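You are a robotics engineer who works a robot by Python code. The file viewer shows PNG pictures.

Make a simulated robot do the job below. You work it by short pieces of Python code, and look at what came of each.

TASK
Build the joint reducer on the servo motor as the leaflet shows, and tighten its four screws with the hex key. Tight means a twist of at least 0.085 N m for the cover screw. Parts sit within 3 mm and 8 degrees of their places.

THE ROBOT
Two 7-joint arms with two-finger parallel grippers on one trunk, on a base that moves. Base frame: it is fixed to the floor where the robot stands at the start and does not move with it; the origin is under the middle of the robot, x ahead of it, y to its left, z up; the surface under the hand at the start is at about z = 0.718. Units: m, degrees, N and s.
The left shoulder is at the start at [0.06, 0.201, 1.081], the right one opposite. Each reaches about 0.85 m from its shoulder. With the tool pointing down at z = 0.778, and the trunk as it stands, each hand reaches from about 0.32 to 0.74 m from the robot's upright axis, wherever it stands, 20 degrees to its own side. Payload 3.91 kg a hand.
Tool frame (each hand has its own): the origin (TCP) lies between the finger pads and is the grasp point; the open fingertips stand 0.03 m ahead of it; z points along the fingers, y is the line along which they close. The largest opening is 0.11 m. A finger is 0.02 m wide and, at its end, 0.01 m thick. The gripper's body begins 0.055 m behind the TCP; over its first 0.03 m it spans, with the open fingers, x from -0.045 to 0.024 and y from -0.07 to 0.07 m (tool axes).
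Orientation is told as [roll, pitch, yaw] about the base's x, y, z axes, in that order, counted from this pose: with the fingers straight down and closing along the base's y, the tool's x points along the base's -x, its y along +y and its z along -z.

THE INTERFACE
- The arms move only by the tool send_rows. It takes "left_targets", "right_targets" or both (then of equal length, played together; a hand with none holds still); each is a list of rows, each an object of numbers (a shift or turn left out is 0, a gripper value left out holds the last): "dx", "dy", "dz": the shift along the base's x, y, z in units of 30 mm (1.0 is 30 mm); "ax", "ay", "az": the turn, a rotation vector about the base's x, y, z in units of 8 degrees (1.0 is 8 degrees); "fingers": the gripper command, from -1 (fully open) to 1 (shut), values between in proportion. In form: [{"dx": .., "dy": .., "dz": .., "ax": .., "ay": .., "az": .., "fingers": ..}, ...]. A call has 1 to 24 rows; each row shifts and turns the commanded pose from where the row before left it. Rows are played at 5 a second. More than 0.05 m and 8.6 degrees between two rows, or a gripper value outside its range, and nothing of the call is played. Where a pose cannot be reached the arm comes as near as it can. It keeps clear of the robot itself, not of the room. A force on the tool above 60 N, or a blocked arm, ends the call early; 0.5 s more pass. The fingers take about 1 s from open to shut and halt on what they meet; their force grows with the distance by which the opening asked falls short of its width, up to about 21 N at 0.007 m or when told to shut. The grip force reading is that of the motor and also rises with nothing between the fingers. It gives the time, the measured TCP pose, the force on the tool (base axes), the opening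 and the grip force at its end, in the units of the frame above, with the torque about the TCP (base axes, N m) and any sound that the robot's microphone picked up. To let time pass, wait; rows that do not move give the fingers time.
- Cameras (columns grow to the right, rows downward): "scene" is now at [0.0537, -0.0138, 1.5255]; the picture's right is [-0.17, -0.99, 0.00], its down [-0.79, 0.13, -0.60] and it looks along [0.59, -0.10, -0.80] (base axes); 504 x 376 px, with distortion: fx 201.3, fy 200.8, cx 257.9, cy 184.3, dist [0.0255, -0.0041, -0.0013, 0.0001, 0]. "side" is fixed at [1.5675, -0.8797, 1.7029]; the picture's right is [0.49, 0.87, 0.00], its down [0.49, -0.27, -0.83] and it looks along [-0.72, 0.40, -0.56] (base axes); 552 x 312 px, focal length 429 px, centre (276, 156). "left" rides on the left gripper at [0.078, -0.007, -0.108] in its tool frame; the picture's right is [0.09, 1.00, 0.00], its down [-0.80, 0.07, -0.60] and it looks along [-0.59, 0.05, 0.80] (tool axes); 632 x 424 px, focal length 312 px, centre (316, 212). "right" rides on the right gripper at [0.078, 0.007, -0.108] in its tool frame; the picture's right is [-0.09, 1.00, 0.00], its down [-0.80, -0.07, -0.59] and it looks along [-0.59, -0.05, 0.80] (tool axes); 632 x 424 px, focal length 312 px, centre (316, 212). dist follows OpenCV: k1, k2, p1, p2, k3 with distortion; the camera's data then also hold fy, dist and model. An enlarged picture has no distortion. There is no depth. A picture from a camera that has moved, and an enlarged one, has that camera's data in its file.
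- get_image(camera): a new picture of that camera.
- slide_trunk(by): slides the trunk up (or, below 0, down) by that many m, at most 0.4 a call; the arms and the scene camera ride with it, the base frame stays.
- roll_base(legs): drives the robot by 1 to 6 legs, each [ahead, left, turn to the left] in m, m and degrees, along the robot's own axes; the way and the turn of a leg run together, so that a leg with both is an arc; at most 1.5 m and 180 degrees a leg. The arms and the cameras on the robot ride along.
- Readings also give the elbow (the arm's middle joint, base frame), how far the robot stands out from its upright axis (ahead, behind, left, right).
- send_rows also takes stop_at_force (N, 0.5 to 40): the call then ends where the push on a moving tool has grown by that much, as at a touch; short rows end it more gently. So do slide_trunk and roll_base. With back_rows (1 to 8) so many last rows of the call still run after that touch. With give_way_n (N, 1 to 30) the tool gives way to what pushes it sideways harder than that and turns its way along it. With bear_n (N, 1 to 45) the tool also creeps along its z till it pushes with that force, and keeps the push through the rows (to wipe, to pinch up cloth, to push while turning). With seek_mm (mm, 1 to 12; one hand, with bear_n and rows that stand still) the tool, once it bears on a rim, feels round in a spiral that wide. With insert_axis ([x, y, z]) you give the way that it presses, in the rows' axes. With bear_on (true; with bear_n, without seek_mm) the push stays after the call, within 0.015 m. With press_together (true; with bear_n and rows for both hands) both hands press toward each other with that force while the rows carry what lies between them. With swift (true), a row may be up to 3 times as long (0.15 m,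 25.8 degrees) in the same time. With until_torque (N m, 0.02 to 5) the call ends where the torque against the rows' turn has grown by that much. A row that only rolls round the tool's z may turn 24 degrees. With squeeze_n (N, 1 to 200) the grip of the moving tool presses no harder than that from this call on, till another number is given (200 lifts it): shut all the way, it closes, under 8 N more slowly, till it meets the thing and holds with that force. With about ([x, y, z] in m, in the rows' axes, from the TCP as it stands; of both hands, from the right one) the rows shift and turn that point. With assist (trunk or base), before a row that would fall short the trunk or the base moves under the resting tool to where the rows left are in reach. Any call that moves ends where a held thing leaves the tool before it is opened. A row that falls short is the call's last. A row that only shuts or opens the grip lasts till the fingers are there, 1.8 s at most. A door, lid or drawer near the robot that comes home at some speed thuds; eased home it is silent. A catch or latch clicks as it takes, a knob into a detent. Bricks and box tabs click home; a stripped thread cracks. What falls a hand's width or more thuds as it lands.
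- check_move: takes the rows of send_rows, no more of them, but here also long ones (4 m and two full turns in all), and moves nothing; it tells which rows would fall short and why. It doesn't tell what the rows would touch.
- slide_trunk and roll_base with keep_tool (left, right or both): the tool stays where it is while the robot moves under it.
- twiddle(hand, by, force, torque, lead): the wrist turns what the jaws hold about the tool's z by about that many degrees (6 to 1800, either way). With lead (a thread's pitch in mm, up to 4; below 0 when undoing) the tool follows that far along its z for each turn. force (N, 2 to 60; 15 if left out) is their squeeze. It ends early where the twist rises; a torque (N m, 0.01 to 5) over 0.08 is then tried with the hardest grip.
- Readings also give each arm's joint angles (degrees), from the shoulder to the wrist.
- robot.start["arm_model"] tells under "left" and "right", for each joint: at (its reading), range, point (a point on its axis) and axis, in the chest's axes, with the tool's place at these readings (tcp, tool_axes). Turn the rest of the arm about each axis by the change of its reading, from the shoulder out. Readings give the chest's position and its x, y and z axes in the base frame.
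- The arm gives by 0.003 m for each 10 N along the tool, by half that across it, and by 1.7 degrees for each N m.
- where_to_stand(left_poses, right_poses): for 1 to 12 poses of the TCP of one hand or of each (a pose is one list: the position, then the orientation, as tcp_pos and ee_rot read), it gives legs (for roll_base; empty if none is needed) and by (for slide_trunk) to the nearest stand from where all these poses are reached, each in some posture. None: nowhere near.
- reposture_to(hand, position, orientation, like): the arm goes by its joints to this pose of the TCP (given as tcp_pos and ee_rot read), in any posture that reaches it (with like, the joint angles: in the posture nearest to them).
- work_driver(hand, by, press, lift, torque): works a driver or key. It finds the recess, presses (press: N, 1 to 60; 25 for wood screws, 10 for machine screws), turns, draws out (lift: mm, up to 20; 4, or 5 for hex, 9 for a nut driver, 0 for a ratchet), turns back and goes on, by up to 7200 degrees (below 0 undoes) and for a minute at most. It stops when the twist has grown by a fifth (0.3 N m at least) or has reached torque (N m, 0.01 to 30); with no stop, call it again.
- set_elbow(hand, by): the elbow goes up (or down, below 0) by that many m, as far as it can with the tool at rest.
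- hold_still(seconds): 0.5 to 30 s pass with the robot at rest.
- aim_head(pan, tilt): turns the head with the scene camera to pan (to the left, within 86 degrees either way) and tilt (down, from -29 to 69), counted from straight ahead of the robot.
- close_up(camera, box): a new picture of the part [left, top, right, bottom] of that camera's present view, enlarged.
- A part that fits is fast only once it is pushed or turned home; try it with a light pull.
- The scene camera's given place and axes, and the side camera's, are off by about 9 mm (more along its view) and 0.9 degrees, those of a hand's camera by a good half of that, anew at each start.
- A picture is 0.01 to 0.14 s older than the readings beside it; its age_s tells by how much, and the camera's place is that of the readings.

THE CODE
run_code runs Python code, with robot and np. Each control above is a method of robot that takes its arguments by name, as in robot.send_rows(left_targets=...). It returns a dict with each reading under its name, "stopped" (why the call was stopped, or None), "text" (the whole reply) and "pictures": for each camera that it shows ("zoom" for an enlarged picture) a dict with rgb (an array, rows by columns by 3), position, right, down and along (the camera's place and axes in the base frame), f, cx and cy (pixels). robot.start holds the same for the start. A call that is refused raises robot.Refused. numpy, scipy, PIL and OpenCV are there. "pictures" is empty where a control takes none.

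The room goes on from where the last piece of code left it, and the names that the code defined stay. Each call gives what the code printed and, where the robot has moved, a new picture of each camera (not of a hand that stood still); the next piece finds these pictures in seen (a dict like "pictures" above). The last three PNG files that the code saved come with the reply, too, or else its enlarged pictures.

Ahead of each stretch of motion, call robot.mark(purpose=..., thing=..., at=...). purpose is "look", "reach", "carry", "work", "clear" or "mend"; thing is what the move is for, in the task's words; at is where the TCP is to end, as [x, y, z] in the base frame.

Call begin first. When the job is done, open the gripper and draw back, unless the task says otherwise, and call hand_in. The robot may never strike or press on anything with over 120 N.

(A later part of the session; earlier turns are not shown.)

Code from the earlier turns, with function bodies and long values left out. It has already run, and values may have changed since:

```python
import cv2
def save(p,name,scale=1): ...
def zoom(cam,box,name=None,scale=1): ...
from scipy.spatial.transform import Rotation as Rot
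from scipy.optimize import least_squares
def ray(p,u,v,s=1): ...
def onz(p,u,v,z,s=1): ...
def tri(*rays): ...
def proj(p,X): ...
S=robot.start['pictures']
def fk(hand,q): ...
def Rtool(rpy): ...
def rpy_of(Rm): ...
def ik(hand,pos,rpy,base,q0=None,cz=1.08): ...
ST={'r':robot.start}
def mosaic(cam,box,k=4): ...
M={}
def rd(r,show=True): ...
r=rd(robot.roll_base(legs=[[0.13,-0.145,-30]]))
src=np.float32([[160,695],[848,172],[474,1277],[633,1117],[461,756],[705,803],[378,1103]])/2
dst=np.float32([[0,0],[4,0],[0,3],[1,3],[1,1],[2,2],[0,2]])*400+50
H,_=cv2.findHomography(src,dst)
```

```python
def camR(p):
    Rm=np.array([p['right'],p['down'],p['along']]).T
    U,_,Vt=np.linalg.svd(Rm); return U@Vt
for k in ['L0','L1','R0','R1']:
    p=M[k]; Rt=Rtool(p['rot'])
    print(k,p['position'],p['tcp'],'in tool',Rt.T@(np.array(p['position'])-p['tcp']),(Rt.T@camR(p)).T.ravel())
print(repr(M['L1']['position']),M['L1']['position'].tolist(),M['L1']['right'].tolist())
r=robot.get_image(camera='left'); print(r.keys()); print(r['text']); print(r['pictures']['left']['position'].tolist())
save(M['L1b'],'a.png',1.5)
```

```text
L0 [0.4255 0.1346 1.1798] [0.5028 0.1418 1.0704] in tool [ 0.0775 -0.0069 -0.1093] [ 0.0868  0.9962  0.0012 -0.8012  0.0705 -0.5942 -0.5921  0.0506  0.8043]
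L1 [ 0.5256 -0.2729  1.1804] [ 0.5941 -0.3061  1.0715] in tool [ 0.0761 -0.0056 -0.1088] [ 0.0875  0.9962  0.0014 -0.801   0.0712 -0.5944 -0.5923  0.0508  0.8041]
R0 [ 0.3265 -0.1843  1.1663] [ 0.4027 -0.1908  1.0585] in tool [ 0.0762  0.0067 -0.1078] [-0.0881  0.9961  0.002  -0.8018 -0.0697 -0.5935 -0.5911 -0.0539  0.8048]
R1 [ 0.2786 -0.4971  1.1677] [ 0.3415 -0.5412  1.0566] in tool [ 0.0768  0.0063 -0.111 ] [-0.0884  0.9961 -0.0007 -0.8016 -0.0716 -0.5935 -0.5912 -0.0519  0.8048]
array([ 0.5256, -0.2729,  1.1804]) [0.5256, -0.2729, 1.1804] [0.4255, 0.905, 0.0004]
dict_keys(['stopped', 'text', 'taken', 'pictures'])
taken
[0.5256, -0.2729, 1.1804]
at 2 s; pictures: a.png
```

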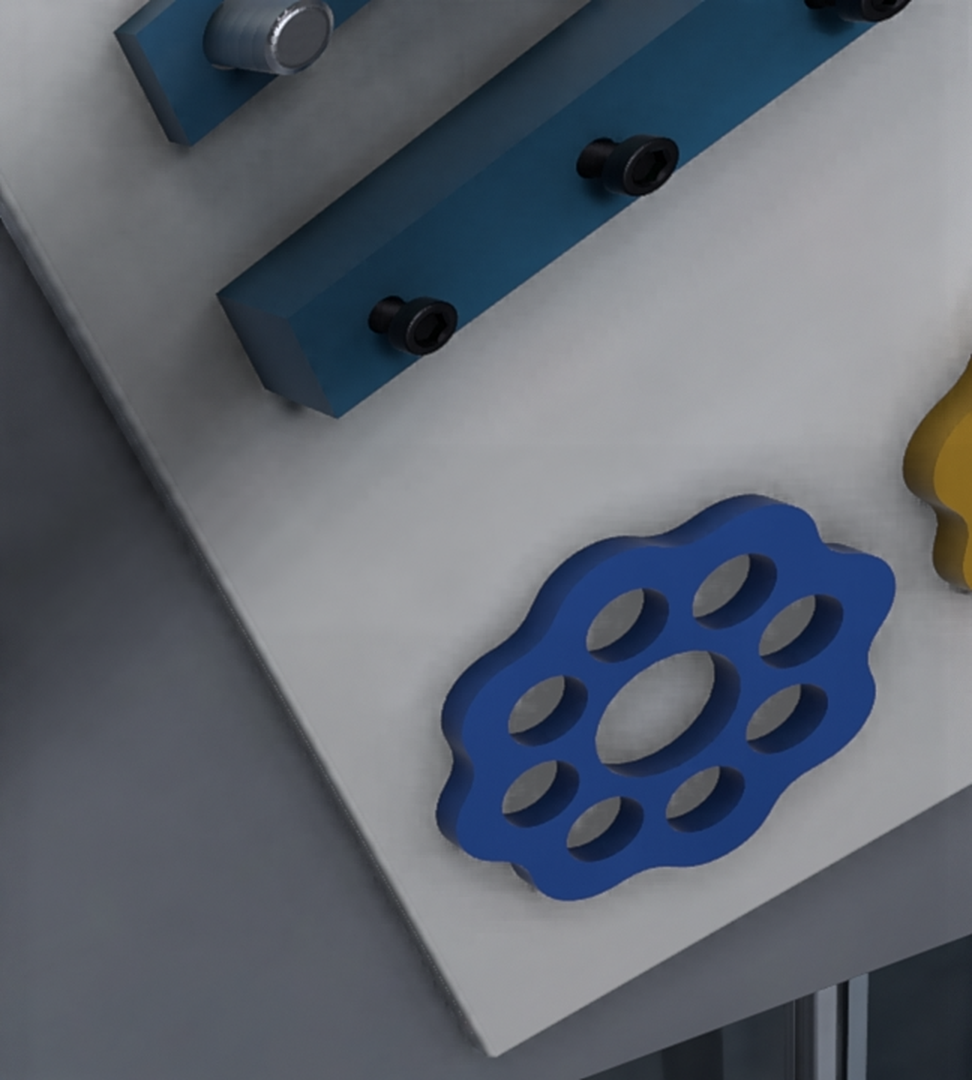

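```python
OBS={
'L1':dict(h0=(500,466),h1=(362,572),h2=(333,734),h3=(414,870),h4=(559,929),h5=(710,891),h6=(806,768),h7=(801,606),h8=(680,480),s0=(241,531),s1=(417,986),s2=(872,873),s3=(766,377)),
'R1':dict(h0=(607,467),h1=(446,571),h2=(375,703),h3=(415,802),h4=(540,830),h5=(698,778),h6=(828,664),h7=(864,533),h8=(777,451),s0=(343,557),s1=(387,894),s2=(864,740),s3=(888,356)),
'R0':dict(h0=(312,735),h1=(227,754),h2=(192,811),h3=(220,875),h6=(437,886),h7=(450,825),h8=(402,764),s3=(455,739),
  p1=(972,700),p2=(1062,670),p5=(1356,575),p6=(1461,540),p7=(1571,505),p8=(1684,468),p9=(1801,431),c0=(1519,801),c1=(1799,723),c2=(1775,892),red=(1806,636),k1=(1003,824),k2=(1095,796),mA=(788,512),mB=(1901,95)),
'SD0':dict(h0=(245,367),h8=(310,367),h7=(361,394),h6=(375,437),h5=(343,476),h4=(280,492),h3=(215,475),h2=(182,436),h1=(195,393),s0=(151,386),s1=(217,514),s2=(411,467),s3=(335,344),
  p1=(655,310),p2=(692,281),p3=(726,254),p4=(760,227),p5=(793,201),p6=(825,175),p7=(856,151),p8=(887,127),p9=(917,103),bd=(977,487),yd=(1069,395),c0=(1050,256),c1=(1133,180),c2=(1300,251),c3=(1220,332),red=(1013,114),k1=(738,342),k2=(777,310),k3=(814,279),k4=(850,249),mA=(481,322),mB=(825,68),mD=(1051,627)),
'L0':dict(s2=(21,777),p1=(633,588),p2=(728,567),p3=(826,545),p4=(926,523),p5=(1027,499),p6=(1132,476),p7=(1238,452),p8=(1348,427),p9=(1460,402),bd=(914,953),yd=(1128,914),c0=(1272,814),c1=(1539,764),c2=(1562,965),c3=(1324,1004),red=(1467,635),k3=(885,707),k4=(987,686),mA=(420,328),mB=(1548,32)),
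'L1b':{k:((v[0]+.5)/1.5-.5,(v[1]+.5)/1.5-.5) for k,v in dict(p1=(302,35),bd=(667,713),k1=(432,325),k2=(651,165),mD=(494,1056)).items()}}
def corr(p,m,dp=None):
    # m: mount error in camera axes (3 shift m,3 rotvec); dp: world pose noise
    Rc=camR(p); pos=np.array(p['position'])+Rc@m[:3]; Rn=Rc@Rot.from_rotvec(m[3:]).as_matrix()
    if dp is not None: pos=pos+dp[:3]; Rn=Rot.from_rotvec(dp[3:]).as_matrix()@Rn
    q=dict(p); q.update(position=pos,right=Rn[:,0],down=Rn[:,1],along=Rn[:,2]); return q
names=sorted({n for o in OBS.values() for n in o})
X0={n:tri(*[ray(M[v],*o[n]) for v,o in OBS.items() if n in o])[0] for n in names}
POSE={'L0':0,'L1':1,'L1b':1,'R0':2,'R1':3}
def unpack(x):
    mm={'left':x[0:6],'right':x[6:12],'side':x[12:18]}; dp=x[18:42].reshape(4,6); P=x[42:].reshape(-1,3); return mm,dp,dict(zip(names,P))
def res(x):
    mm,dp,P=unpack(x); out=[]
    for v,o in OBS.items():
        q=corr(M[v],mm[M[v]['cam']],dp[POSE[v]] if v in POSE else None)
        out.append((proj(q,np.array([P[n] for n in o]))-np.array(list(o.values()))).ravel()/0.7)
    for c,s in(('left',1),('right',1),('side',1.8)): out.append(mm[c]/(s*np.r_[[.003]*3,[np.radians(.35)]*3]))
    out.append((dp/np.r_[[.0008]*3,[np.radians(.08)]*3]).ravel())
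    for g in ('hs','p','c','k','m'):
        zz=np.array([P[n][2] for n in names if n[0] in g]); out.append((zz-zz.mean())/0.0002)
    return np.concatenate(out)
s=least_squares(res,np.r_[np.zeros(42),np.ravel([X0[n] for n in names])],x_scale=0.001,loss='soft_l1')
MM,dp,P=unpack(s.x); print(np.sqrt(np.mean(s.fun**2)))
for c in MM: print(c,MM[c][:3]*1000,np.degrees(MM[c][3:]))
print(dp[:,:3]*1000,np.degrees(dp[:,3:]))
for n in names: print(n,P[n])
Hh=np.array([P['h%d'%i] for i in range(9)]); C=Hh.mean(0); print(C,np.linalg.norm(Hh-C,axis=1),np.degrees(np.arctan2(*(Hh-C).T[[1,0]])))
Ss=np.array([P['s%d'%i] for i in range(4)]); print(np.linalg.norm(Ss-C,axis=1),np.degrees(np.arctan2(*(Ss-C).T[[1,0]])))
print(np.linalg.norm(np.diff([P['p%d'%i] for i in range(1,10)],axis=0),axis=1), np.degrees(np.arctan2(*(P['p9']-P['p1'])[[1,0]])))
Cc=np.array([P['c%d'%i] for i in range(4)]);print(np.linalg.norm(Cc-Cc.mean(0),axis=1))
```

```text
0.4969591603560551
left [-1.577  -0.3766  1.4533] [-0.1813 -0.1226 -0.4069]
right [ 4.0395 -0.727  -3.8503] [0.0523 0.1637 0.0428]
side [-2.6375  1.9245 -1.5452] [ 0.7823 -0.2547 -0.0715]
[[ 0.1804 -0.208   0.0765]
 [-0.0624  0.1616 -0.1707]
 [-0.2736  0.1636  0.2365]
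 [ 0.1288 -0.048  -0.1229]] [[-0.0044  0.0124  0.0611]
 [-0.0183 -0.0151 -0.0477]
 [ 0.0594  0.0087  0.0244]
 [-0.0429  0.0147 -0.0212]]
bd [0.8312 0.0026 0.735 ]
c0 [0.7164 0.1613 0.7618]
c1 [0.6824 0.2641 0.7617]
c2 [0.7857 0.2981 0.7616]
c3 [0.8193 0.1953 0.7618]
h0 [ 0.6079 -0.3382  0.7954]
h1 [ 0.6145 -0.3733  0.7953]
h2 [ 0.642  -0.3959  0.7953]
h3 [ 0.6777 -0.3955  0.7953]
h4 [ 0.7049 -0.3722  0.7953]
h5 [ 0.7105 -0.3371  0.7953]
h6 [ 0.6921 -0.3064  0.7954]
h7 [ 0.6586 -0.2946  0.7954]
h8 [ 0.6253 -0.3072  0.7953]
k1 [ 0.6998 -0.0649  0.7719]
k2 [ 0.6875 -0.0269  0.7719]
k3 [0.6748 0.0114 0.7719]
k4 [0.6621 0.0498 0.7719]
mA [ 0.566  -0.1497  0.7259]
mB [0.4447 0.2189 0.7258]
mD [ 0.9255 -0.0314  0.7259]
p1 [ 0.6413 -0.079   0.7598]
p2 [ 0.6293 -0.0434  0.7598]
p3 [ 0.6175 -0.0074  0.7598]
p4 [0.6058 0.0285 0.7598]
p5 [0.5938 0.064  0.7598]
p6 [0.5819 0.0998 0.7598]
p7 [0.5702 0.1355 0.7598]
p8 [0.5583 0.1714 0.7598]
p9 [0.5468 0.2071 0.7599]
red [0.6166 0.2192 0.7882]
s0 [ 0.5972 -0.3914  0.7953]
s1 [ 0.7041 -0.4089  0.7953]
s2 [ 0.7216 -0.3022  0.7952]
s3 [ 0.6147 -0.2845  0.7953]
yd [0.7974 0.1029 0.7355]
[ 0.6593 -0.3467  0.7953] [0.0521 0.0521 0.0521 0.0521 0.0523 0.0521 0.052  0.0522 0.0522] [ 170.6552 -149.3154 -109.2877  -69.2852  -29.2633   10.6663   50.8407   90.712   130.7018]
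[0.0765 0.0767 0.0766 0.0765] [-144.2842  -54.205    35.4974  125.6209]
[0.0376 0.0379 0.0377 0.0375 0.0378 0.0376 0.0378 0.0375] 108.2826349945586
[0.0766 0.0767 0.0767 0.0766]
at 2 s; pictures: none, as the robot has not moved
```

```python
from scipy import ndimage as ndi
from scipy.optimize import minimize
from PIL import ImageDraw
V={v:corr(M[v],MM[M[v]['cam']],dp[POSE[v]] if v in POSE else None) for v in OBS}
def ortho(p,c,half,res=0.0001,name=None,grid=0.01,gain=None):
    # top view: picture up = +x, left = +y
    n=int(2*half/res); a=(np.arange(n)-n/2)*res
    X=np.zeros((n,n,3)); X[...,0]=c[0]-a[:,None]; X[...,1]=c[1]-a[None,:]; X[...,2]=c[2]
    uv=proj(p,X).astype(np.float32)
    im=cv2.remap(p['rgb'],uv[...,0],uv[...,1],cv2.INTER_CUBIC)
    if gain: im=(255*(im/255.)**gain).astype(np.uint8)
    if grid:
        for k in np.arange(-int(half/grid),int(half/grid)+1):
            t=int(round(n/2+k*grid/res)); cv2.line(im,(t,0),(t,12 if k else 30),(255,0,0),1); cv2.line(im,(0,t),(12 if k else 30,t),(255,0,0),1)
    if name: save(im,name)
    return im
def samp(img,uv):
    uv=uv.astype(np.float32); sh=uv.shape[:-1]
    return np.stack([ndi.map_coordinates(img[...,c],[uv[...,1].ravel(),uv[...,0].ravel()],order=1,mode='nearest') for c in range(3)],-1).reshape(*sh,3)
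def smooth(p):
    if '_sm' not in p: p['_sm']=cv2.GaussianBlur(p['rgb'].astype(np.float32),(0,0),0.9)
    return p['_sm']
def circ(p,c,r,win=0.001,arc=(0,360),fixr=False,n=72,Rm=np.eye(3),ret=False,sat=12.):
    img=smooth(p); th=np.radians(np.linspace(*arc,n,endpoint=False)); e=np.stack([np.cos(th),np.sin(th),0*th],1)@Rm.T
    c=np.array(c,float); px=np.linalg.norm(c-p['position'])/p['f']; d=px*1.0
    def g(cc,rr):
        a=samp(img,proj(p,cc+e*(rr+d))); b=samp(img,proj(p,cc+e*(rr-d))); return np.linalg.norm(a-b,axis=-1)
    st=max(px*0.8,win/8); gs=np.arange(-win,win+1e-9,st)
    rs=[r] if fixr else r+np.arange(-min(win,0.0005),min(win,0.0005)+1e-9,st)
    G=np.stack(np.meshgrid(gs,gs,[0.],indexing='ij'),-1).reshape(-1,1,3)@Rm.T
    best=(-1,)
    for rr in rs:
        sc=np.log1p(g(c+G,rr)/sat).mean(1); i=sc.argmax()
        if sc[i]>best[0]: best=(sc[i],c+G[i,0],rr)
    _,c,r=best
    for it in range(2):
        off=np.linspace(-2.5*px,2.5*px,21); gg=np.stack([g(c,r+o) for o in off],1); i=gg.argmax(1); ok=(i>0)&(i<20)&(gg.max(1)>4)
        i2=i.clip(1,19); a,b,c_=[gg[np.arange(n),i2+k] for k in(-1,0,1)]; rad=r+off[i2]+(off[1]-off[0])*0.5*(a-c_)/np.minimum(a-2*b+c_,-1e-6)
        pts=(np.stack([np.cos(th),np.sin(th)],1)*rad[:,None])[ok]
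        f=lambda x:(np.linalg.norm(pts-x[:2],axis=1)-(r if fixr else x[2]))/px
        s=least_squares(f,[0,0,r],loss='cauchy',f_scale=0.4,x_scale=px); c=c+Rm@np.r_[s.x[:2],0]; r=r if fixr else s.x[2]
    q=float(np.sum(np.abs(s.fun)<0.7)/n)
    return c,r,q
for i in range(9):
    c,r,q=circ(V['L1'],P['h%d'%i],0.0054); print('h',i,c,round(r*2000,2),q)
for i in range(4):
    c,r,q=circ(V['L1'],P['s%d'%i],0.0028); print('s',i,c,round(r*2000,2),q)
a=ortho(V['L0'],P['yd'],0.06,0.00015); b=ortho(V['L1b'],P['bd'],0.06,0.00015)
save(np.hstack([a,b]),'a.png')
P['yc']=tri(ray(V['L0'],1239,590),ray(V['R0'],1494,609),ray(V['SD0'],922,229))[0]
P['bc']=tri(ray(V['L0'],597,417),ray(V['R0'],937,560),ray(V['SD0'],583,298))[0]
P['br']=tri(ray(V['L0'],845,360),ray(V['SD0'],673,230))[0]
print(P['yc'],P['bc'],P['br'])
save(np.hstack([ortho(V['L0'],P['yc'],0.02,0.00008),ortho(V['L0'],P['bc'],0.02,0.00008),ortho(V['L0'],P['br'],0.03,0.00012)]),'b.png')
P['sh']=tri(ray(V['L1'],573,746),ray(V['R1'],662,692),ray(V['SD0'],279,401))[0]; print(P['sh'])
save(np.hstack([ortho(V['L1'],np.r_[C[:2],P['sh'][2]],0.01,0.00004,grid=0.001),ortho(V['L0'],P['p7'],0.01,0.00004,grid=0.001),ortho(V['L1b'],P['k2'],0.01,0.00004,grid=0.001,gain=0.5)]),'c.png')
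```

```text
h 0 [ 0.6071 -0.3371  0.7954] 9.88 0.5416666666666666
h 1 [ 0.6146 -0.3733  0.7953] 12.49 1.0
h 2 [ 0.6422 -0.396   0.7953] 12.49 1.0
h 3 [ 0.6779 -0.3956  0.7953] 12.49 1.0
h 4 [ 0.705  -0.3723  0.7953] 12.53 1.0
h 5 [ 0.7107 -0.3371  0.7953] 12.54 0.9583333333333334
h 6 [ 0.6924 -0.3064  0.7954] 12.48 0.7916666666666666
h 7 [ 0.6587 -0.2946  0.7954] 12.46 0.9722222222222222
h 8 [ 0.6242 -0.3065  0.7953] 9.94 0.4305555555555556
s 0 [ 0.5972 -0.3914  0.7953] 6.31 1.0
s 1 [ 0.7042 -0.4091  0.7953] 6.3 1.0
s 2 [ 0.7213 -0.302   0.7952] 5.86 0.75
s 3 [ 0.6147 -0.2846  0.7953] 6.29 1.0
[0.6321 0.1401 0.7351] [ 0.5876 -0.0907  0.7362] [ 0.5592 -0.0007  0.7377]
[ 0.6598 -0.3467  0.8127]
at 2 s; pictures: a.png, b.png, c.png
```

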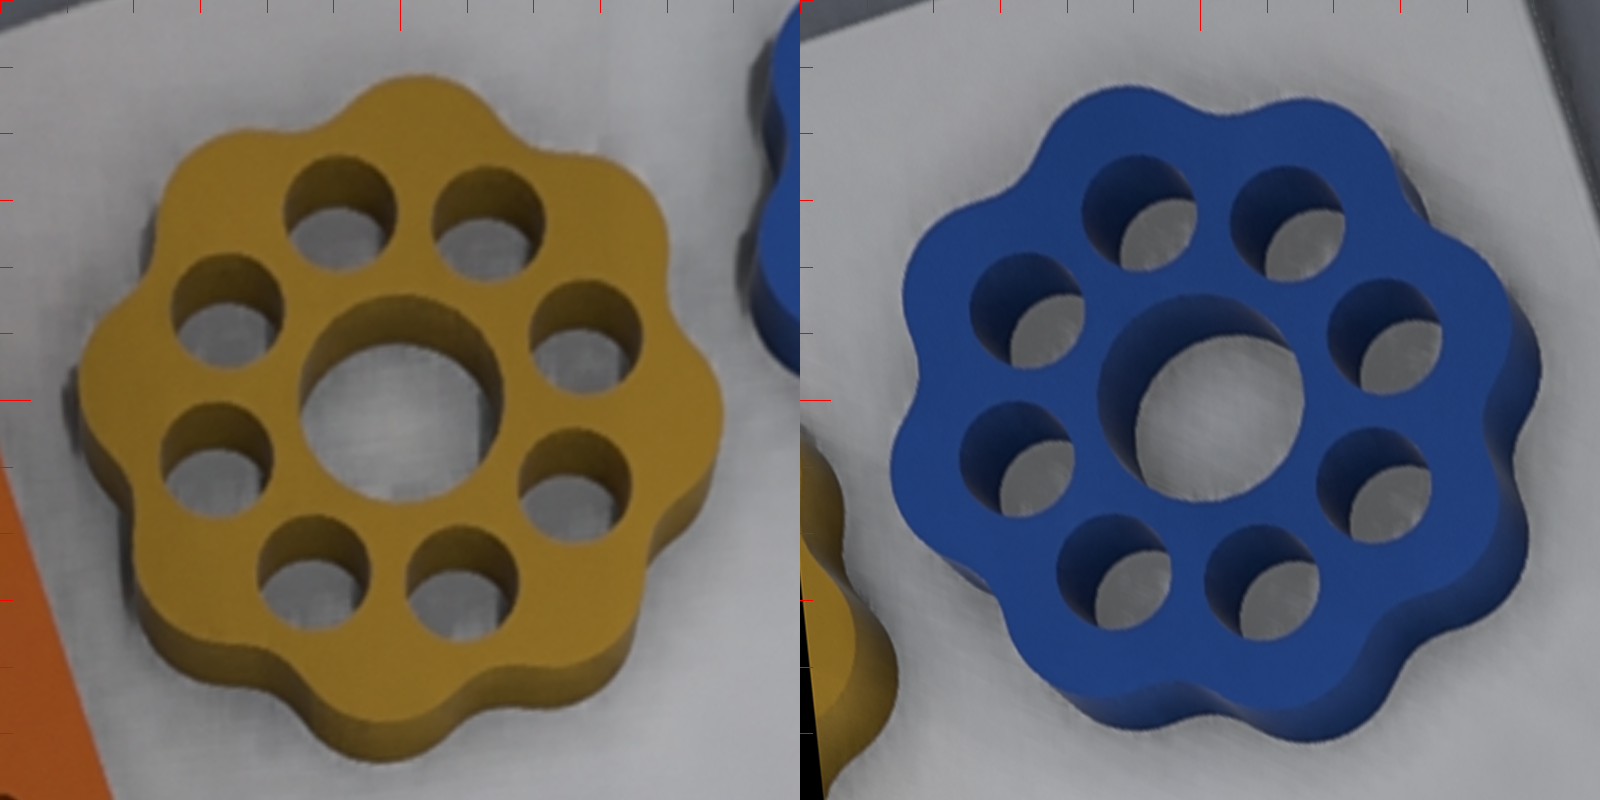

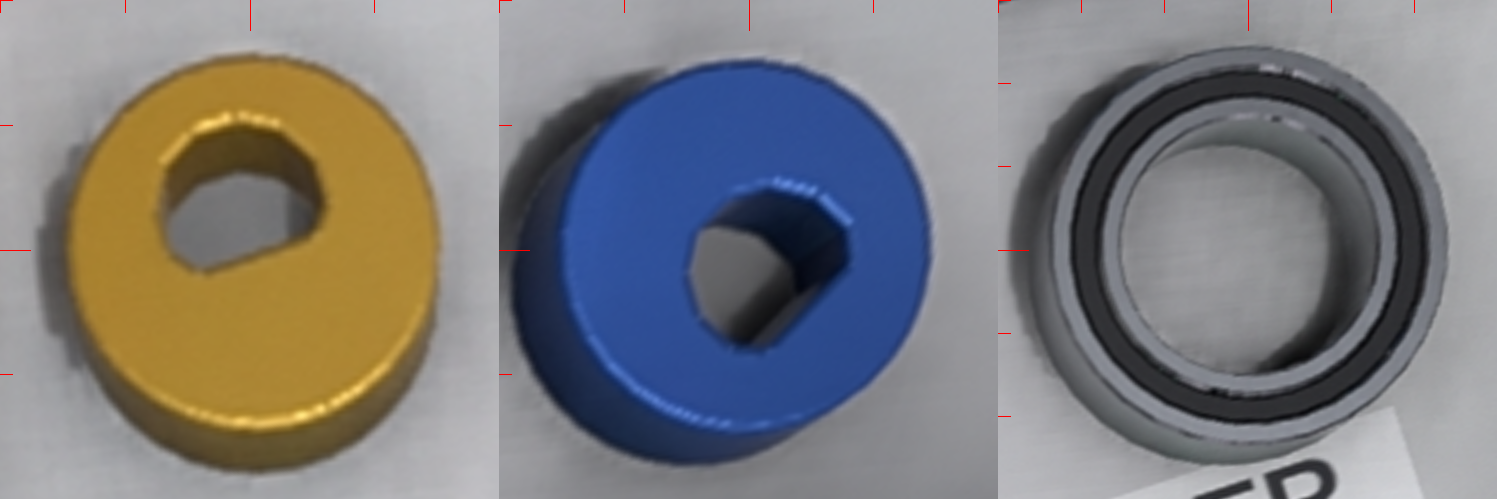

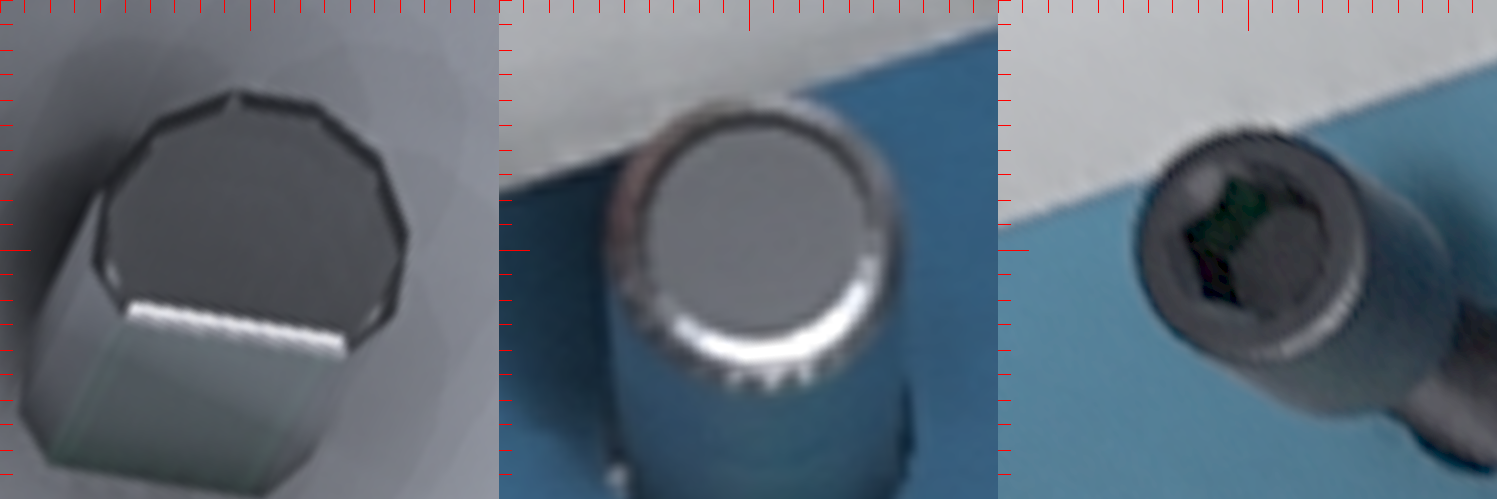

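```python
M['Lf1']=mosaic('left',[120,130,225,260],6); M['Lf2']=mosaic('left',[415,150,520,280],6)
a=M['Lf1']['rgb'];b=M['Lf2']['rgb']; h=min(a.shape[0],b.shape[0]); print(a.shape,b.shape)
save((255*(np.hstack([a[:h],b[:h]])/255.)**0.6),'a.png',1.5)
M['Rf1']=mosaic('right',[110,160,215,290],6); M['Rf2']=mosaic('right',[405,140,510,270],6)
a=M['Rf1']['rgb'];b=M['Rf2']['rgb']; h=min(a.shape[0],b.shape[0]); print(a.shape,b.shape)
save((255*(np.hstack([a[:h],b[:h]])/255.)**0.6),'b.png',1.5)
```

```text
(779, 632, 3) (779, 632, 3)
(779, 632, 3) (779, 632, 3)
at 2 s; pictures: a.png, b.png
```

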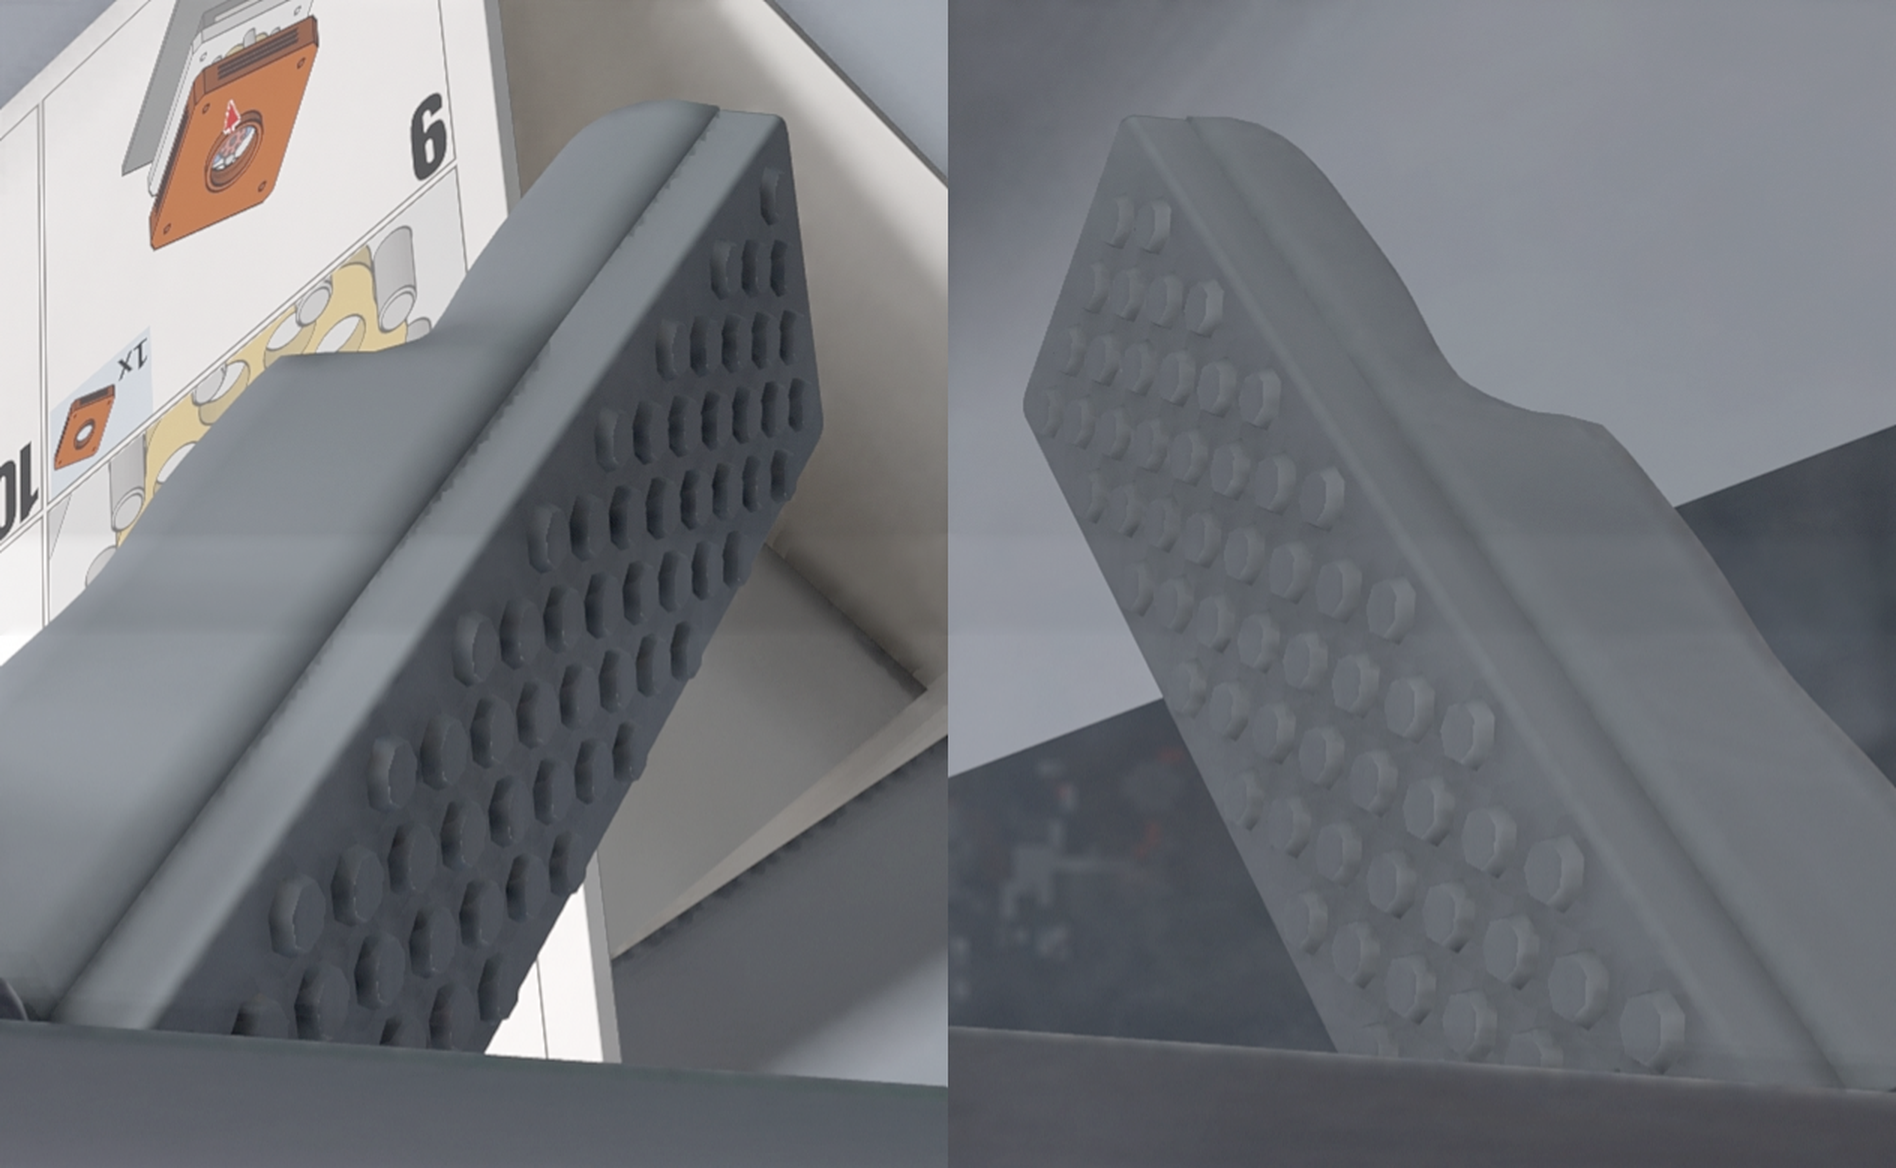

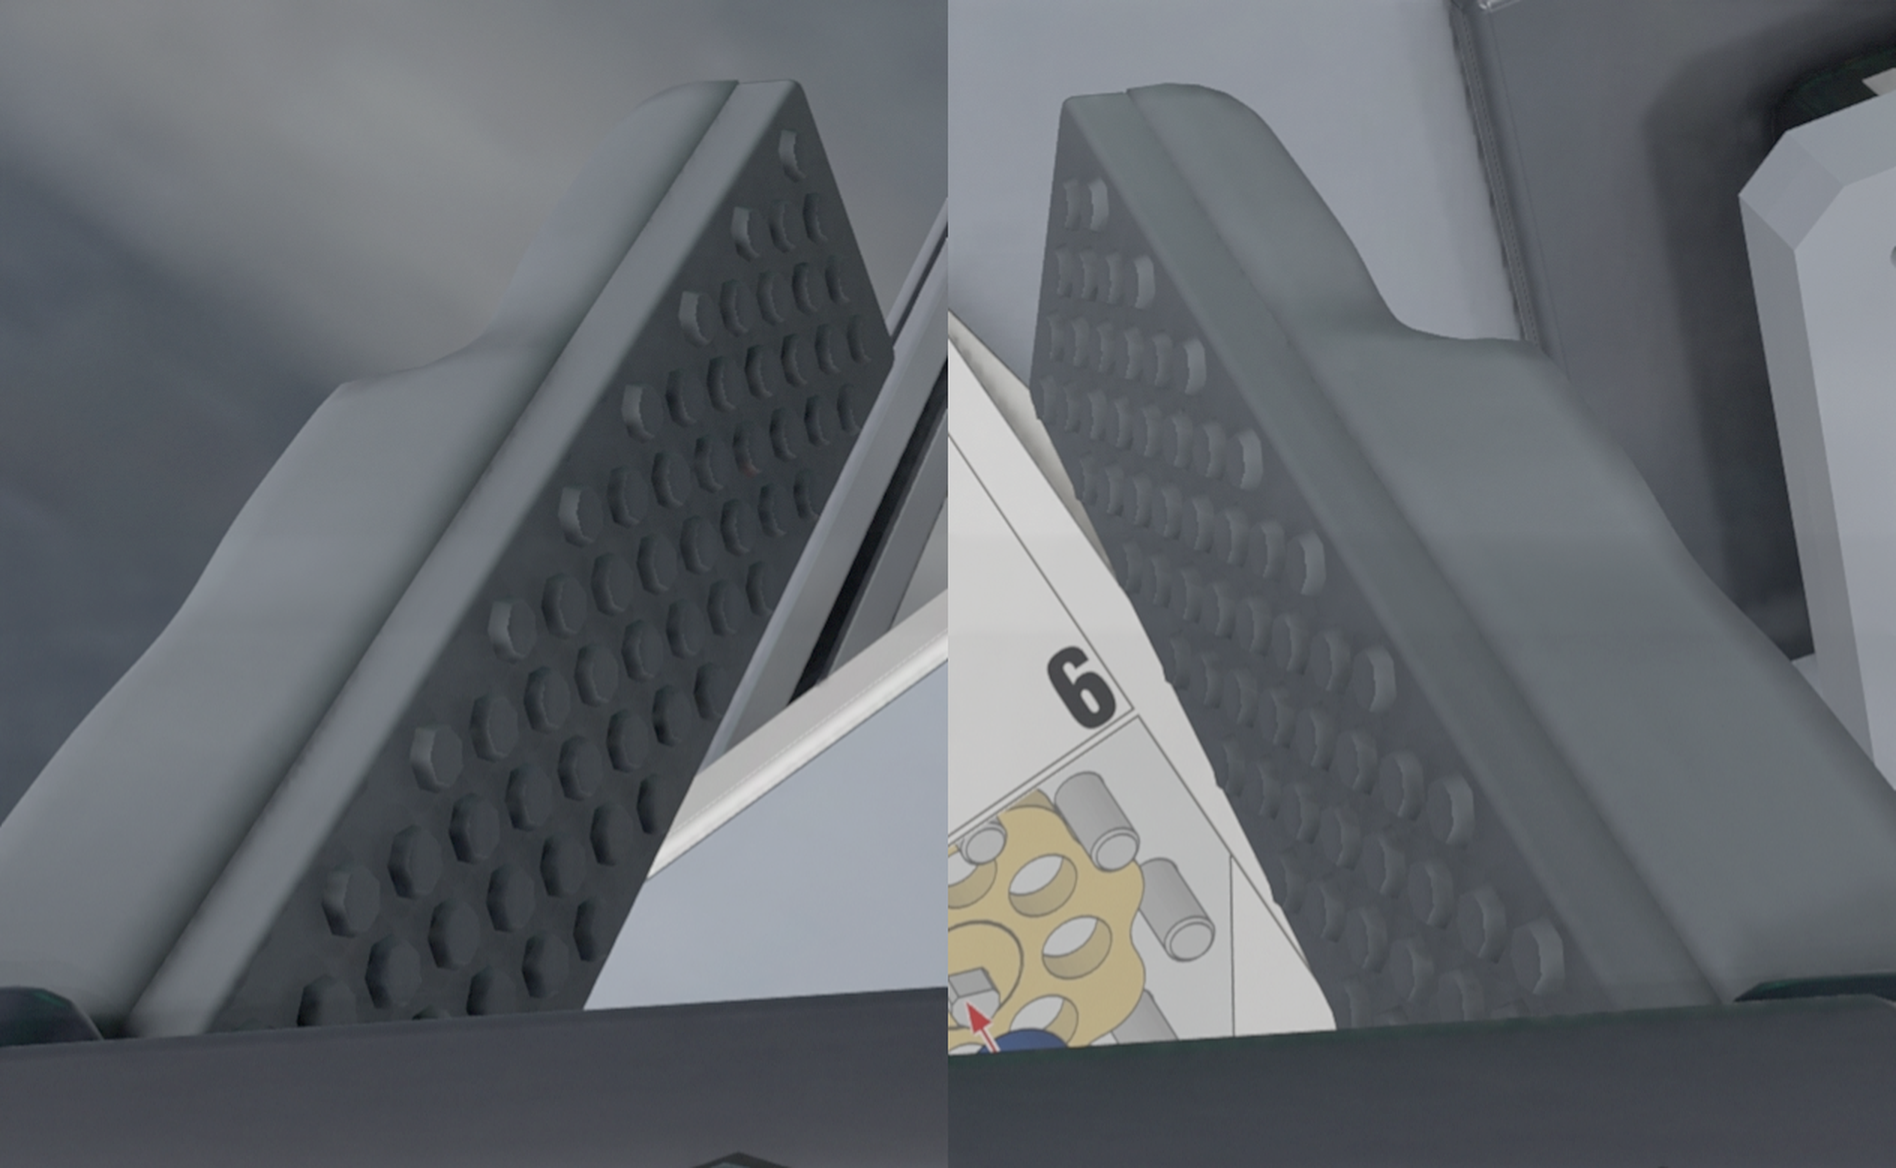

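```python
NOM={'left':(np.array([0.078,-0.007,-0.108]),np.array([[0.0881,0.9961,0],[-0.8018,0.0709,-0.5934],[-0.5911,0.0523,0.8049]]).T),
     'right':(np.array([0.078,0.007,-0.108]),np.array([[-0.0881,0.9961,0],[-0.8018,-0.0709,-0.5934],[-0.5911,-0.0523,0.8049]]).T)}
def toolcam(p,m=None):
    h=p['cam']; t,Rm=NOM[h]; q=dict(p); q.update(position=t,right=Rm[:,0],down=Rm[:,1],along=Rm[:,2]); return corr(q,MM[h] if m is None else m)
def ony(p,u,v,y,s=1):
    o,d=ray(p,u,v,s); return o+d*(y-o[1])/d[1]
FO={'Lf1':(-1,[(787,113),(824,428),(152,1025),(485,1050)]),'Lf2':(1,[(177,114),(74,407),(757,1070),(387,1050)]),
    'Rf1':(-1,[(798,79),(897,358),(208,1030),(584,1008)]),'Rf2':(1,[(116,96),(79,405),(662,1005),(388,1025)])}
for k,(sg,pts) in FO.items():
    print(k,[ (ony(toolcam(M[k]),u,v,sg*0.055,1.5)*1000).round(1).tolist() for u,v in pts])
```

```text
Lf1 [[10.9, -55.0, 31.8], [-8.2, -55.0, 31.5], [11.4, -55.0, -39.8], [-8.0, -55.0, -20.2]]
Lf2 [[11.4, 55.0, 30.5], [-7.6, 55.0, 30.3], [10.2, 55.0, -38.3], [-7.7, 55.0, -20.5]]
Rf1 [[9.1, -55.0, 31.5], [-10.3, -55.0, 31.7], [8.9, -55.0, -40.3], [-10.5, -55.0, -21.4]]
Rf2 [[11.0, 55.0, 28.2], [-8.7, 55.0, 28.5], [10.4, 55.0, -41.5], [-8.1, 55.0, -23.3]]
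at 2 s; pictures: none, as the robot has not moved
```

```python
OBS['L0']['yc']=(1239,590)
del OBS['L0']['yc']
def res2(x):
    mm,dp,Pp=unpack(x[:-3]); out=[res(x[:-3])]; w,zt,yy=x[-3:]
    for k,(sg,pts) in FO.items():
        tc=toolcam(M[k],mm[M[k]['cam']]); Q=np.array([ony(tc,u,v,sg*yy,1.5) for u,v in pts])
        out.append(np.r_[Q[0,0]-w,Q[1,0]+w,Q[0,2]-zt,Q[1,2]-zt,(Q[2,0]-w)/2,(Q[3,0]+w)/2]/0.0002)
    out.append([(zt-0.030)/0.0003,(yy-0.0552)/0.0003])
    return np.concatenate(out)
s2=least_squares(res2,np.r_[s.x if len(s.x)>50 else np.r_[np.zeros(42),np.ravel([P[n] for n in names])],0.0097,0.03,0.055],x_scale=0.001,loss='soft_l1')
MM,dp,P2=unpack(s2.x[:-3]); print(np.sqrt(np.mean(s2.fun**2)),s2.x[-3:])
for c in MM: print(c,MM[c][:3]*1000,np.degrees(MM[c][3:]))
print(dp[:,:3]*1000,np.degrees(dp[:,3:]))
P.update(P2)
V={v:corr(M[v],MM[M[v]['cam']],dp[POSE[v]] if v in POSE else None) for v in OBS}
for n in ['h0','p1','p9','k1','mA','bd','c0']: print(n,P[n])
for k,(sg,pts) in FO.items():
    print(k,[ (ony(toolcam(M[k]),u,v,sg*0.055,1.5)*1000).round(1).tolist() for u,v in pts])
# hole depth
p=V['L1']; img=smooth(p)
for i in (0,1,2,3,8):
    c,r,q=circ(p,P['h%d'%i],0.00625); sc=[]
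    dd=(c-p['position'])[:2]; a0=np.degrees(np.arctan2(dd[1],dd[0])); th=np.radians(np.linspace(a0-50,a0+50,30)); e=np.stack([np.cos(th),np.sin(th),0*th],1)
    ds=np.arange(0.004,0.02,0.0002)
    for d in ds:
        cc=c-[0,0,d]; sc.append(np.linalg.norm(samp(img,proj(p,cc+e*(r+.0002)))-samp(img,proj(p,cc+e*(r-.0002))),axis=1).mean())
    print(i,c,r*2,q,'depth',ds[np.argmax(sc)])
print('rack top',tri(ray(V['L0'],607,541),ray(V['R0'],918,661),ray(V['SD0'],618,346)))
print('leaflet top left',tri(ray(M['S1leaf'],94,634,2),ray(corr(S['side'],MM['side']),246.8,187.2)), 'bottom left',onz(V['L0'],0,0,0.72))
```

```text
0.5494094800325382 [0.0096 0.03   0.0552]
left [-1.846   1.659   1.2633] [-0.1417 -0.1496 -0.4486]
right [ 3.443  -0.5173 -4.4462] [0.0054 0.167  0.0543]
side [-3.5501  2.0699 -3.9233] [ 0.7865 -0.2308 -0.0768]
[[-0.3472 -0.192  -0.0991]
 [-0.3267  0.3899 -0.3094]
 [ 0.1039  0.2331  0.4169]
 [ 0.5967 -0.3126  0.0132]] [[ 0.0317  0.0286  0.0348]
 [ 0.0035 -0.0206 -0.0739]
 [ 0.0503  0.0122  0.0206]
 [-0.0508  0.0064 -0.0386]]
h0 [ 0.6086 -0.339   0.7959]
p1 [ 0.6421 -0.0795  0.7604]
p9 [0.5475 0.2069 0.7604]
k1 [ 0.7007 -0.0653  0.7725]
mA [ 0.5668 -0.1503  0.7263]
bd [0.8322 0.0021 0.7355]
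c0 [0.7174 0.1611 0.7623]
Lf1 [[9.8, -55.0, 29.7], [-9.2, -55.0, 29.5], [10.1, -55.0, -41.4], [-9.2, -55.0, -21.9]]
Lf2 [[9.8, 55.0, 29.7], [-9.3, 55.0, 29.6], [8.6, 55.0, -39.4], [-9.4, 55.0, -21.5]]
Rf1 [[9.8, -55.0, 29.6], [-9.4, -55.0, 29.8], [9.7, -55.0, -41.6], [-9.5, -55.0, -22.8]]
Rf2 [[10.2, 55.0, 29.4], [-9.7, 55.0, 29.6], [9.7, 55.0, -41.3], [-9.1, 55.0, -22.9]]
0 [ 0.6087 -0.3391  0.7959] 0.012501550770702955 1.0 depth 0.00959999999999999
1 [ 0.6154 -0.3742  0.7959] 0.012508155639828234 1.0 depth 0.00979999999999999
2 [ 0.643  -0.3969  0.7958] 0.01250104773550215 1.0 depth 0.00979999999999999
3 [ 0.6787 -0.3965  0.7959] 0.012507743471782521 1.0 depth 0.00979999999999999
8 [ 0.6262 -0.308   0.7959] 0.012494172352622273 0.9861111111111112 depth 0.00959999999999999
rack top (array([ 0.6362, -0.0983,  0.7365]), [0.0008363296074222793, 0.0012274547782546602, 0.00101260871310363])
leaflet top left (array([ 0.7002, -0.5027,  0.9765]), [0.0023334164144288906, 0.002333416414428809]) bottom left [ 0.4822 -0.2535  0.72  ]
at 2 s; pictures: none, as the robot has not moved
```

```python
from scipy.spatial.transform import Slerp
def tool_from_cam(p,h):
    t,Rm=NOM[h]; Rt=camR(p)@Rm.T; U,_,Vt=np.linalg.svd(Rt); Rt=U@Vt; return np.array(p['position'])-Rt@t,Rt
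CMD={}
for h,k in(('left','L1'),('right','R1')):
    p_,R_=tool_from_cam(M[k],h); CMD[h]=[(p_+M[k]['tcp'])/2,R_]; print(h,p_,rpy_of(R_),M[k]['tcp'])
def fcmd(w): return float(np.clip(1-2*w/0.11,-1,1))
def curve(pts,rad):
    pts=[np.array(p,float) for p in pts]; out=[pts[0]]
    rad=[rad]*len(pts) if np.isscalar(rad) else [0]+list(rad)
    for i in range(1,len(pts)-1):
        a,b,c=pts[i-1],pts[i],pts[i+1]; la,lc=np.linalg.norm(b-a),np.linalg.norm(c-b)
        ra=min(rad[i],la*(0.5 if i>1 else 1)); rc=min(rad[i],lc*(0.5 if i<len(pts)-2 else 1))
        p0=b+(a-b)/max(la,1e-9)*ra; p2=b+(c-b)/max(lc,1e-9)*rc
        for t in np.linspace(0,1,20): out.append((1-t)**2*p0+2*t*(1-t)*b+t*t*p2)
    out.append(pts[-1]); out=np.array(out); s=np.r_[0,np.cumsum(np.linalg.norm(np.diff(out,axis=0),axis=1))]
    return out,s
def plan(hand,pts,rpy=None,w=None,rad=0.04,vmax=0.042,n=None,turn=(0,1),wat=0,Rend=None,amax=7.5):
    p0,Rs=CMD[hand]; Re=Rend if Rend is not None else (Rs if rpy is None else Rtool(rpy))
    cv,s=curve([p0]+list(pts),rad); L=s[-1]; rv=Rot.from_matrix(Re@Rs.T).as_rotvec()
    for N in range(n or 2,200):
        t=np.arange(N+1)/N; u=0.5-0.5*np.cos(np.pi*t)
        pp=np.stack([np.interp(u*L,s,cv[:,k]) for k in range(3)],1) if L>1e-9 else np.tile(p0,(N+1,1))
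        tt=((t-turn[0])/(turn[1]-turn[0])).clip(0,1); ur=0.6*(0.5-0.5*np.cos(np.pi*tt))+0.4*tt
        if np.linalg.norm(np.diff(pp,axis=0),axis=1).max()<=vmax and np.degrees(np.linalg.norm(rv))*np.diff(ur).max()<=amax: break
    rows=[]
    for i in range(N):
        d=(pp[i+1]-pp[i])/0.03; a=np.degrees(rv*(ur[i+1]-ur[i]))/8
        row=dict(dx=float(d[0]),dy=float(d[1]),dz=float(d[2]),ax=float(a[0]),ay=float(a[1]),az=float(a[2]))
        if w is not None and t[i]>=wat: row['fingers']=fcmd(w)
        rows.append(row)
    return rows
LOG=[]
def apply_rows(hand,rows):
    for r_ in rows:
        CMD[hand][0]=CMD[hand][0]+0.03*np.array([r_.get('dx',0),r_.get('dy',0),r_.get('dz',0)])
        CMD[hand][1]=Rot.from_rotvec(np.radians(8*np.array([r_.get('ax',0),r_.get('ay',0),r_.get('az',0)]))).as_matrix()@CMD[hand][1]
def report(hand,r):
    rd(r,False); p=np.array(r[hand+'_tcp_pos']); s=''
    pic=r['pictures'].get(hand)
    if pic is not None:
        pc,Rc=tool_from_cam(pic,hand); s=' cam-cmd %s rpy %s'%(((pc-CMD[hand][0])*1000).round(1),rpy_of(Rc).round(2))
    print('t=%.1f'%r['clock'],hand,'cmd',CMD[hand][0].round(4),'tcp-cmd',((p-CMD[hand][0])*1000).round(1),s,'rot',r[hand+'_ee_rot'],'F',r[hand+'_wrist_force'],'T',r[hand+'_wrist_torque'],'open',r[hand+'_opening'],r[hand+'_grasp_force'],'| stopped:',r['stopped'])
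    extra=[l for l in r['text'].split('\n') if not l.startswith(('clock','left_','right_','trunk travel','robot x','stands out','chest','head pan'))]
    if extra: print('   ',extra)
    LOG.append((hand,CMD[hand][0].copy(),CMD[hand][1].copy(),{k:v for k,v in r.items() if k!='pictures'}))
def send(hand,rows,**kw):
    k=int(np.ceil(len(rows)/24)); 
    for part in np.array_split(np.arange(len(rows)),k):
        rr=[rows[i] for i in part]
        r=robot.send_rows(**{hand+'_targets':rr},**kw); apply_rows(hand,rr); report(hand,r)
        if r['stopped']: break
    return r
def go(hand,pts,chk=True,kw={},**k):
    rows=plan(hand,pts,**k)
    return send(hand,rows,**kw)
YAW=-9.3
robot.mark(purpose='reach',thing='pin 1',at=[0.642,-0.0795,0.777])
rows=plan('left',[[P['p1'][0],P['p1'][1],0.90],[P['p1'][0],P['p1'][1],0.802]],rpy=(0,0,YAW),w=0.028,rad=0.07,turn=(0,0.8))
print(len(rows),robot.check_move(left_targets=rows)['text'])
r=send('left',rows); print(r['left_joint angles'],r['chest position'])
```

```text
left [ 0.5965 -0.3061  1.0724] [  0.0233   0.0191 -30.2359] [ 0.5941 -0.3061  1.0715]
right [ 0.3423 -0.5424  1.0596] [  0.0389   0.0889 -30.3174] [ 0.3415 -0.5412  1.0566]
14 every row is in reach
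t=5.9 left cmd [ 0.6421 -0.0795  0.802 ] tcp-cmd [-0.4 -1.8  1.2]  rot [0.4, 0.1, -9.5] F [-0.5, 0.4, -1.0] T [-0.01, -0.04, -0.03] open 0.0281 0.1 | stopped: None
    ["left joints allow a turn about the tool's z of: [220.0, -220.0]"]
[14.1, 44.4, -14.6, 102.6, -18.7, 26.8, 13.1] [0.0921, -0.1757, 1.0805]
at 6 s; pictures: scene, left, side
```

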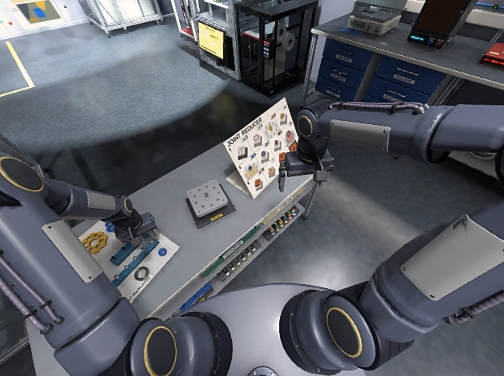

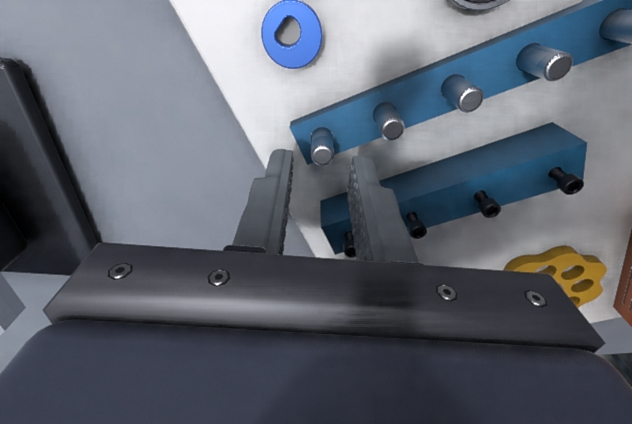

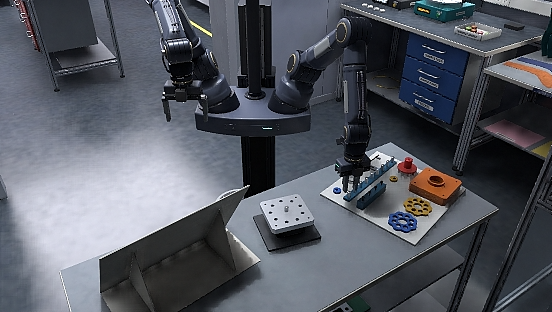

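```python
def shot(hand,box,k=4):
    m=mosaic(hand,box,k); m['cmd']=(CMD[hand][0].copy(),CMD[hand][1].copy()); return m
def wc(m): return corr(m,MM[m['cam']])
M['L2']=shot('left',[250,0,632,215],4); save(M['L2'],'a.png')
p=wc(M['L2']); pc,Rc=tool_from_cam(M['L2'],'left'); print(pc,rpy_of(Rc),(pc-CMD['left'][0])*1000)
for i in range(1,5):
    c,r_,q=circ(p,P['p%d'%i],0.0047,win=0.002); print(i,c,r_*2,q,(c-P['p%d'%i])*1000)
a=ortho(p,P['p1'],0.02,0.00005,grid=0.001); save(a,'b.png')
```

```text
[ 0.6432 -0.0805  0.8036] [ 0.3167  0.0763 -9.5287] [ 1.141  -0.9843  1.6365]
1 [ 0.642  -0.0793  0.7604] 0.00885727518909966 0.875 [-0.0711  0.2283  0.    ]
2 [ 0.6302 -0.043   0.7603] 0.010009623394910112 0.625 [0.0228 0.8744 0.    ]
3 [ 0.6186 -0.0065  0.7603] 0.009834116159199558 0.5277777777777778 [0.2617 1.3437 0.    ]
4 [0.6064 0.0297 0.7603] 0.0097182285008615 0.8055555555555556 [-0.1837  1.6073  0.    ]
at 6 s; pictures: a.png, b.png
```

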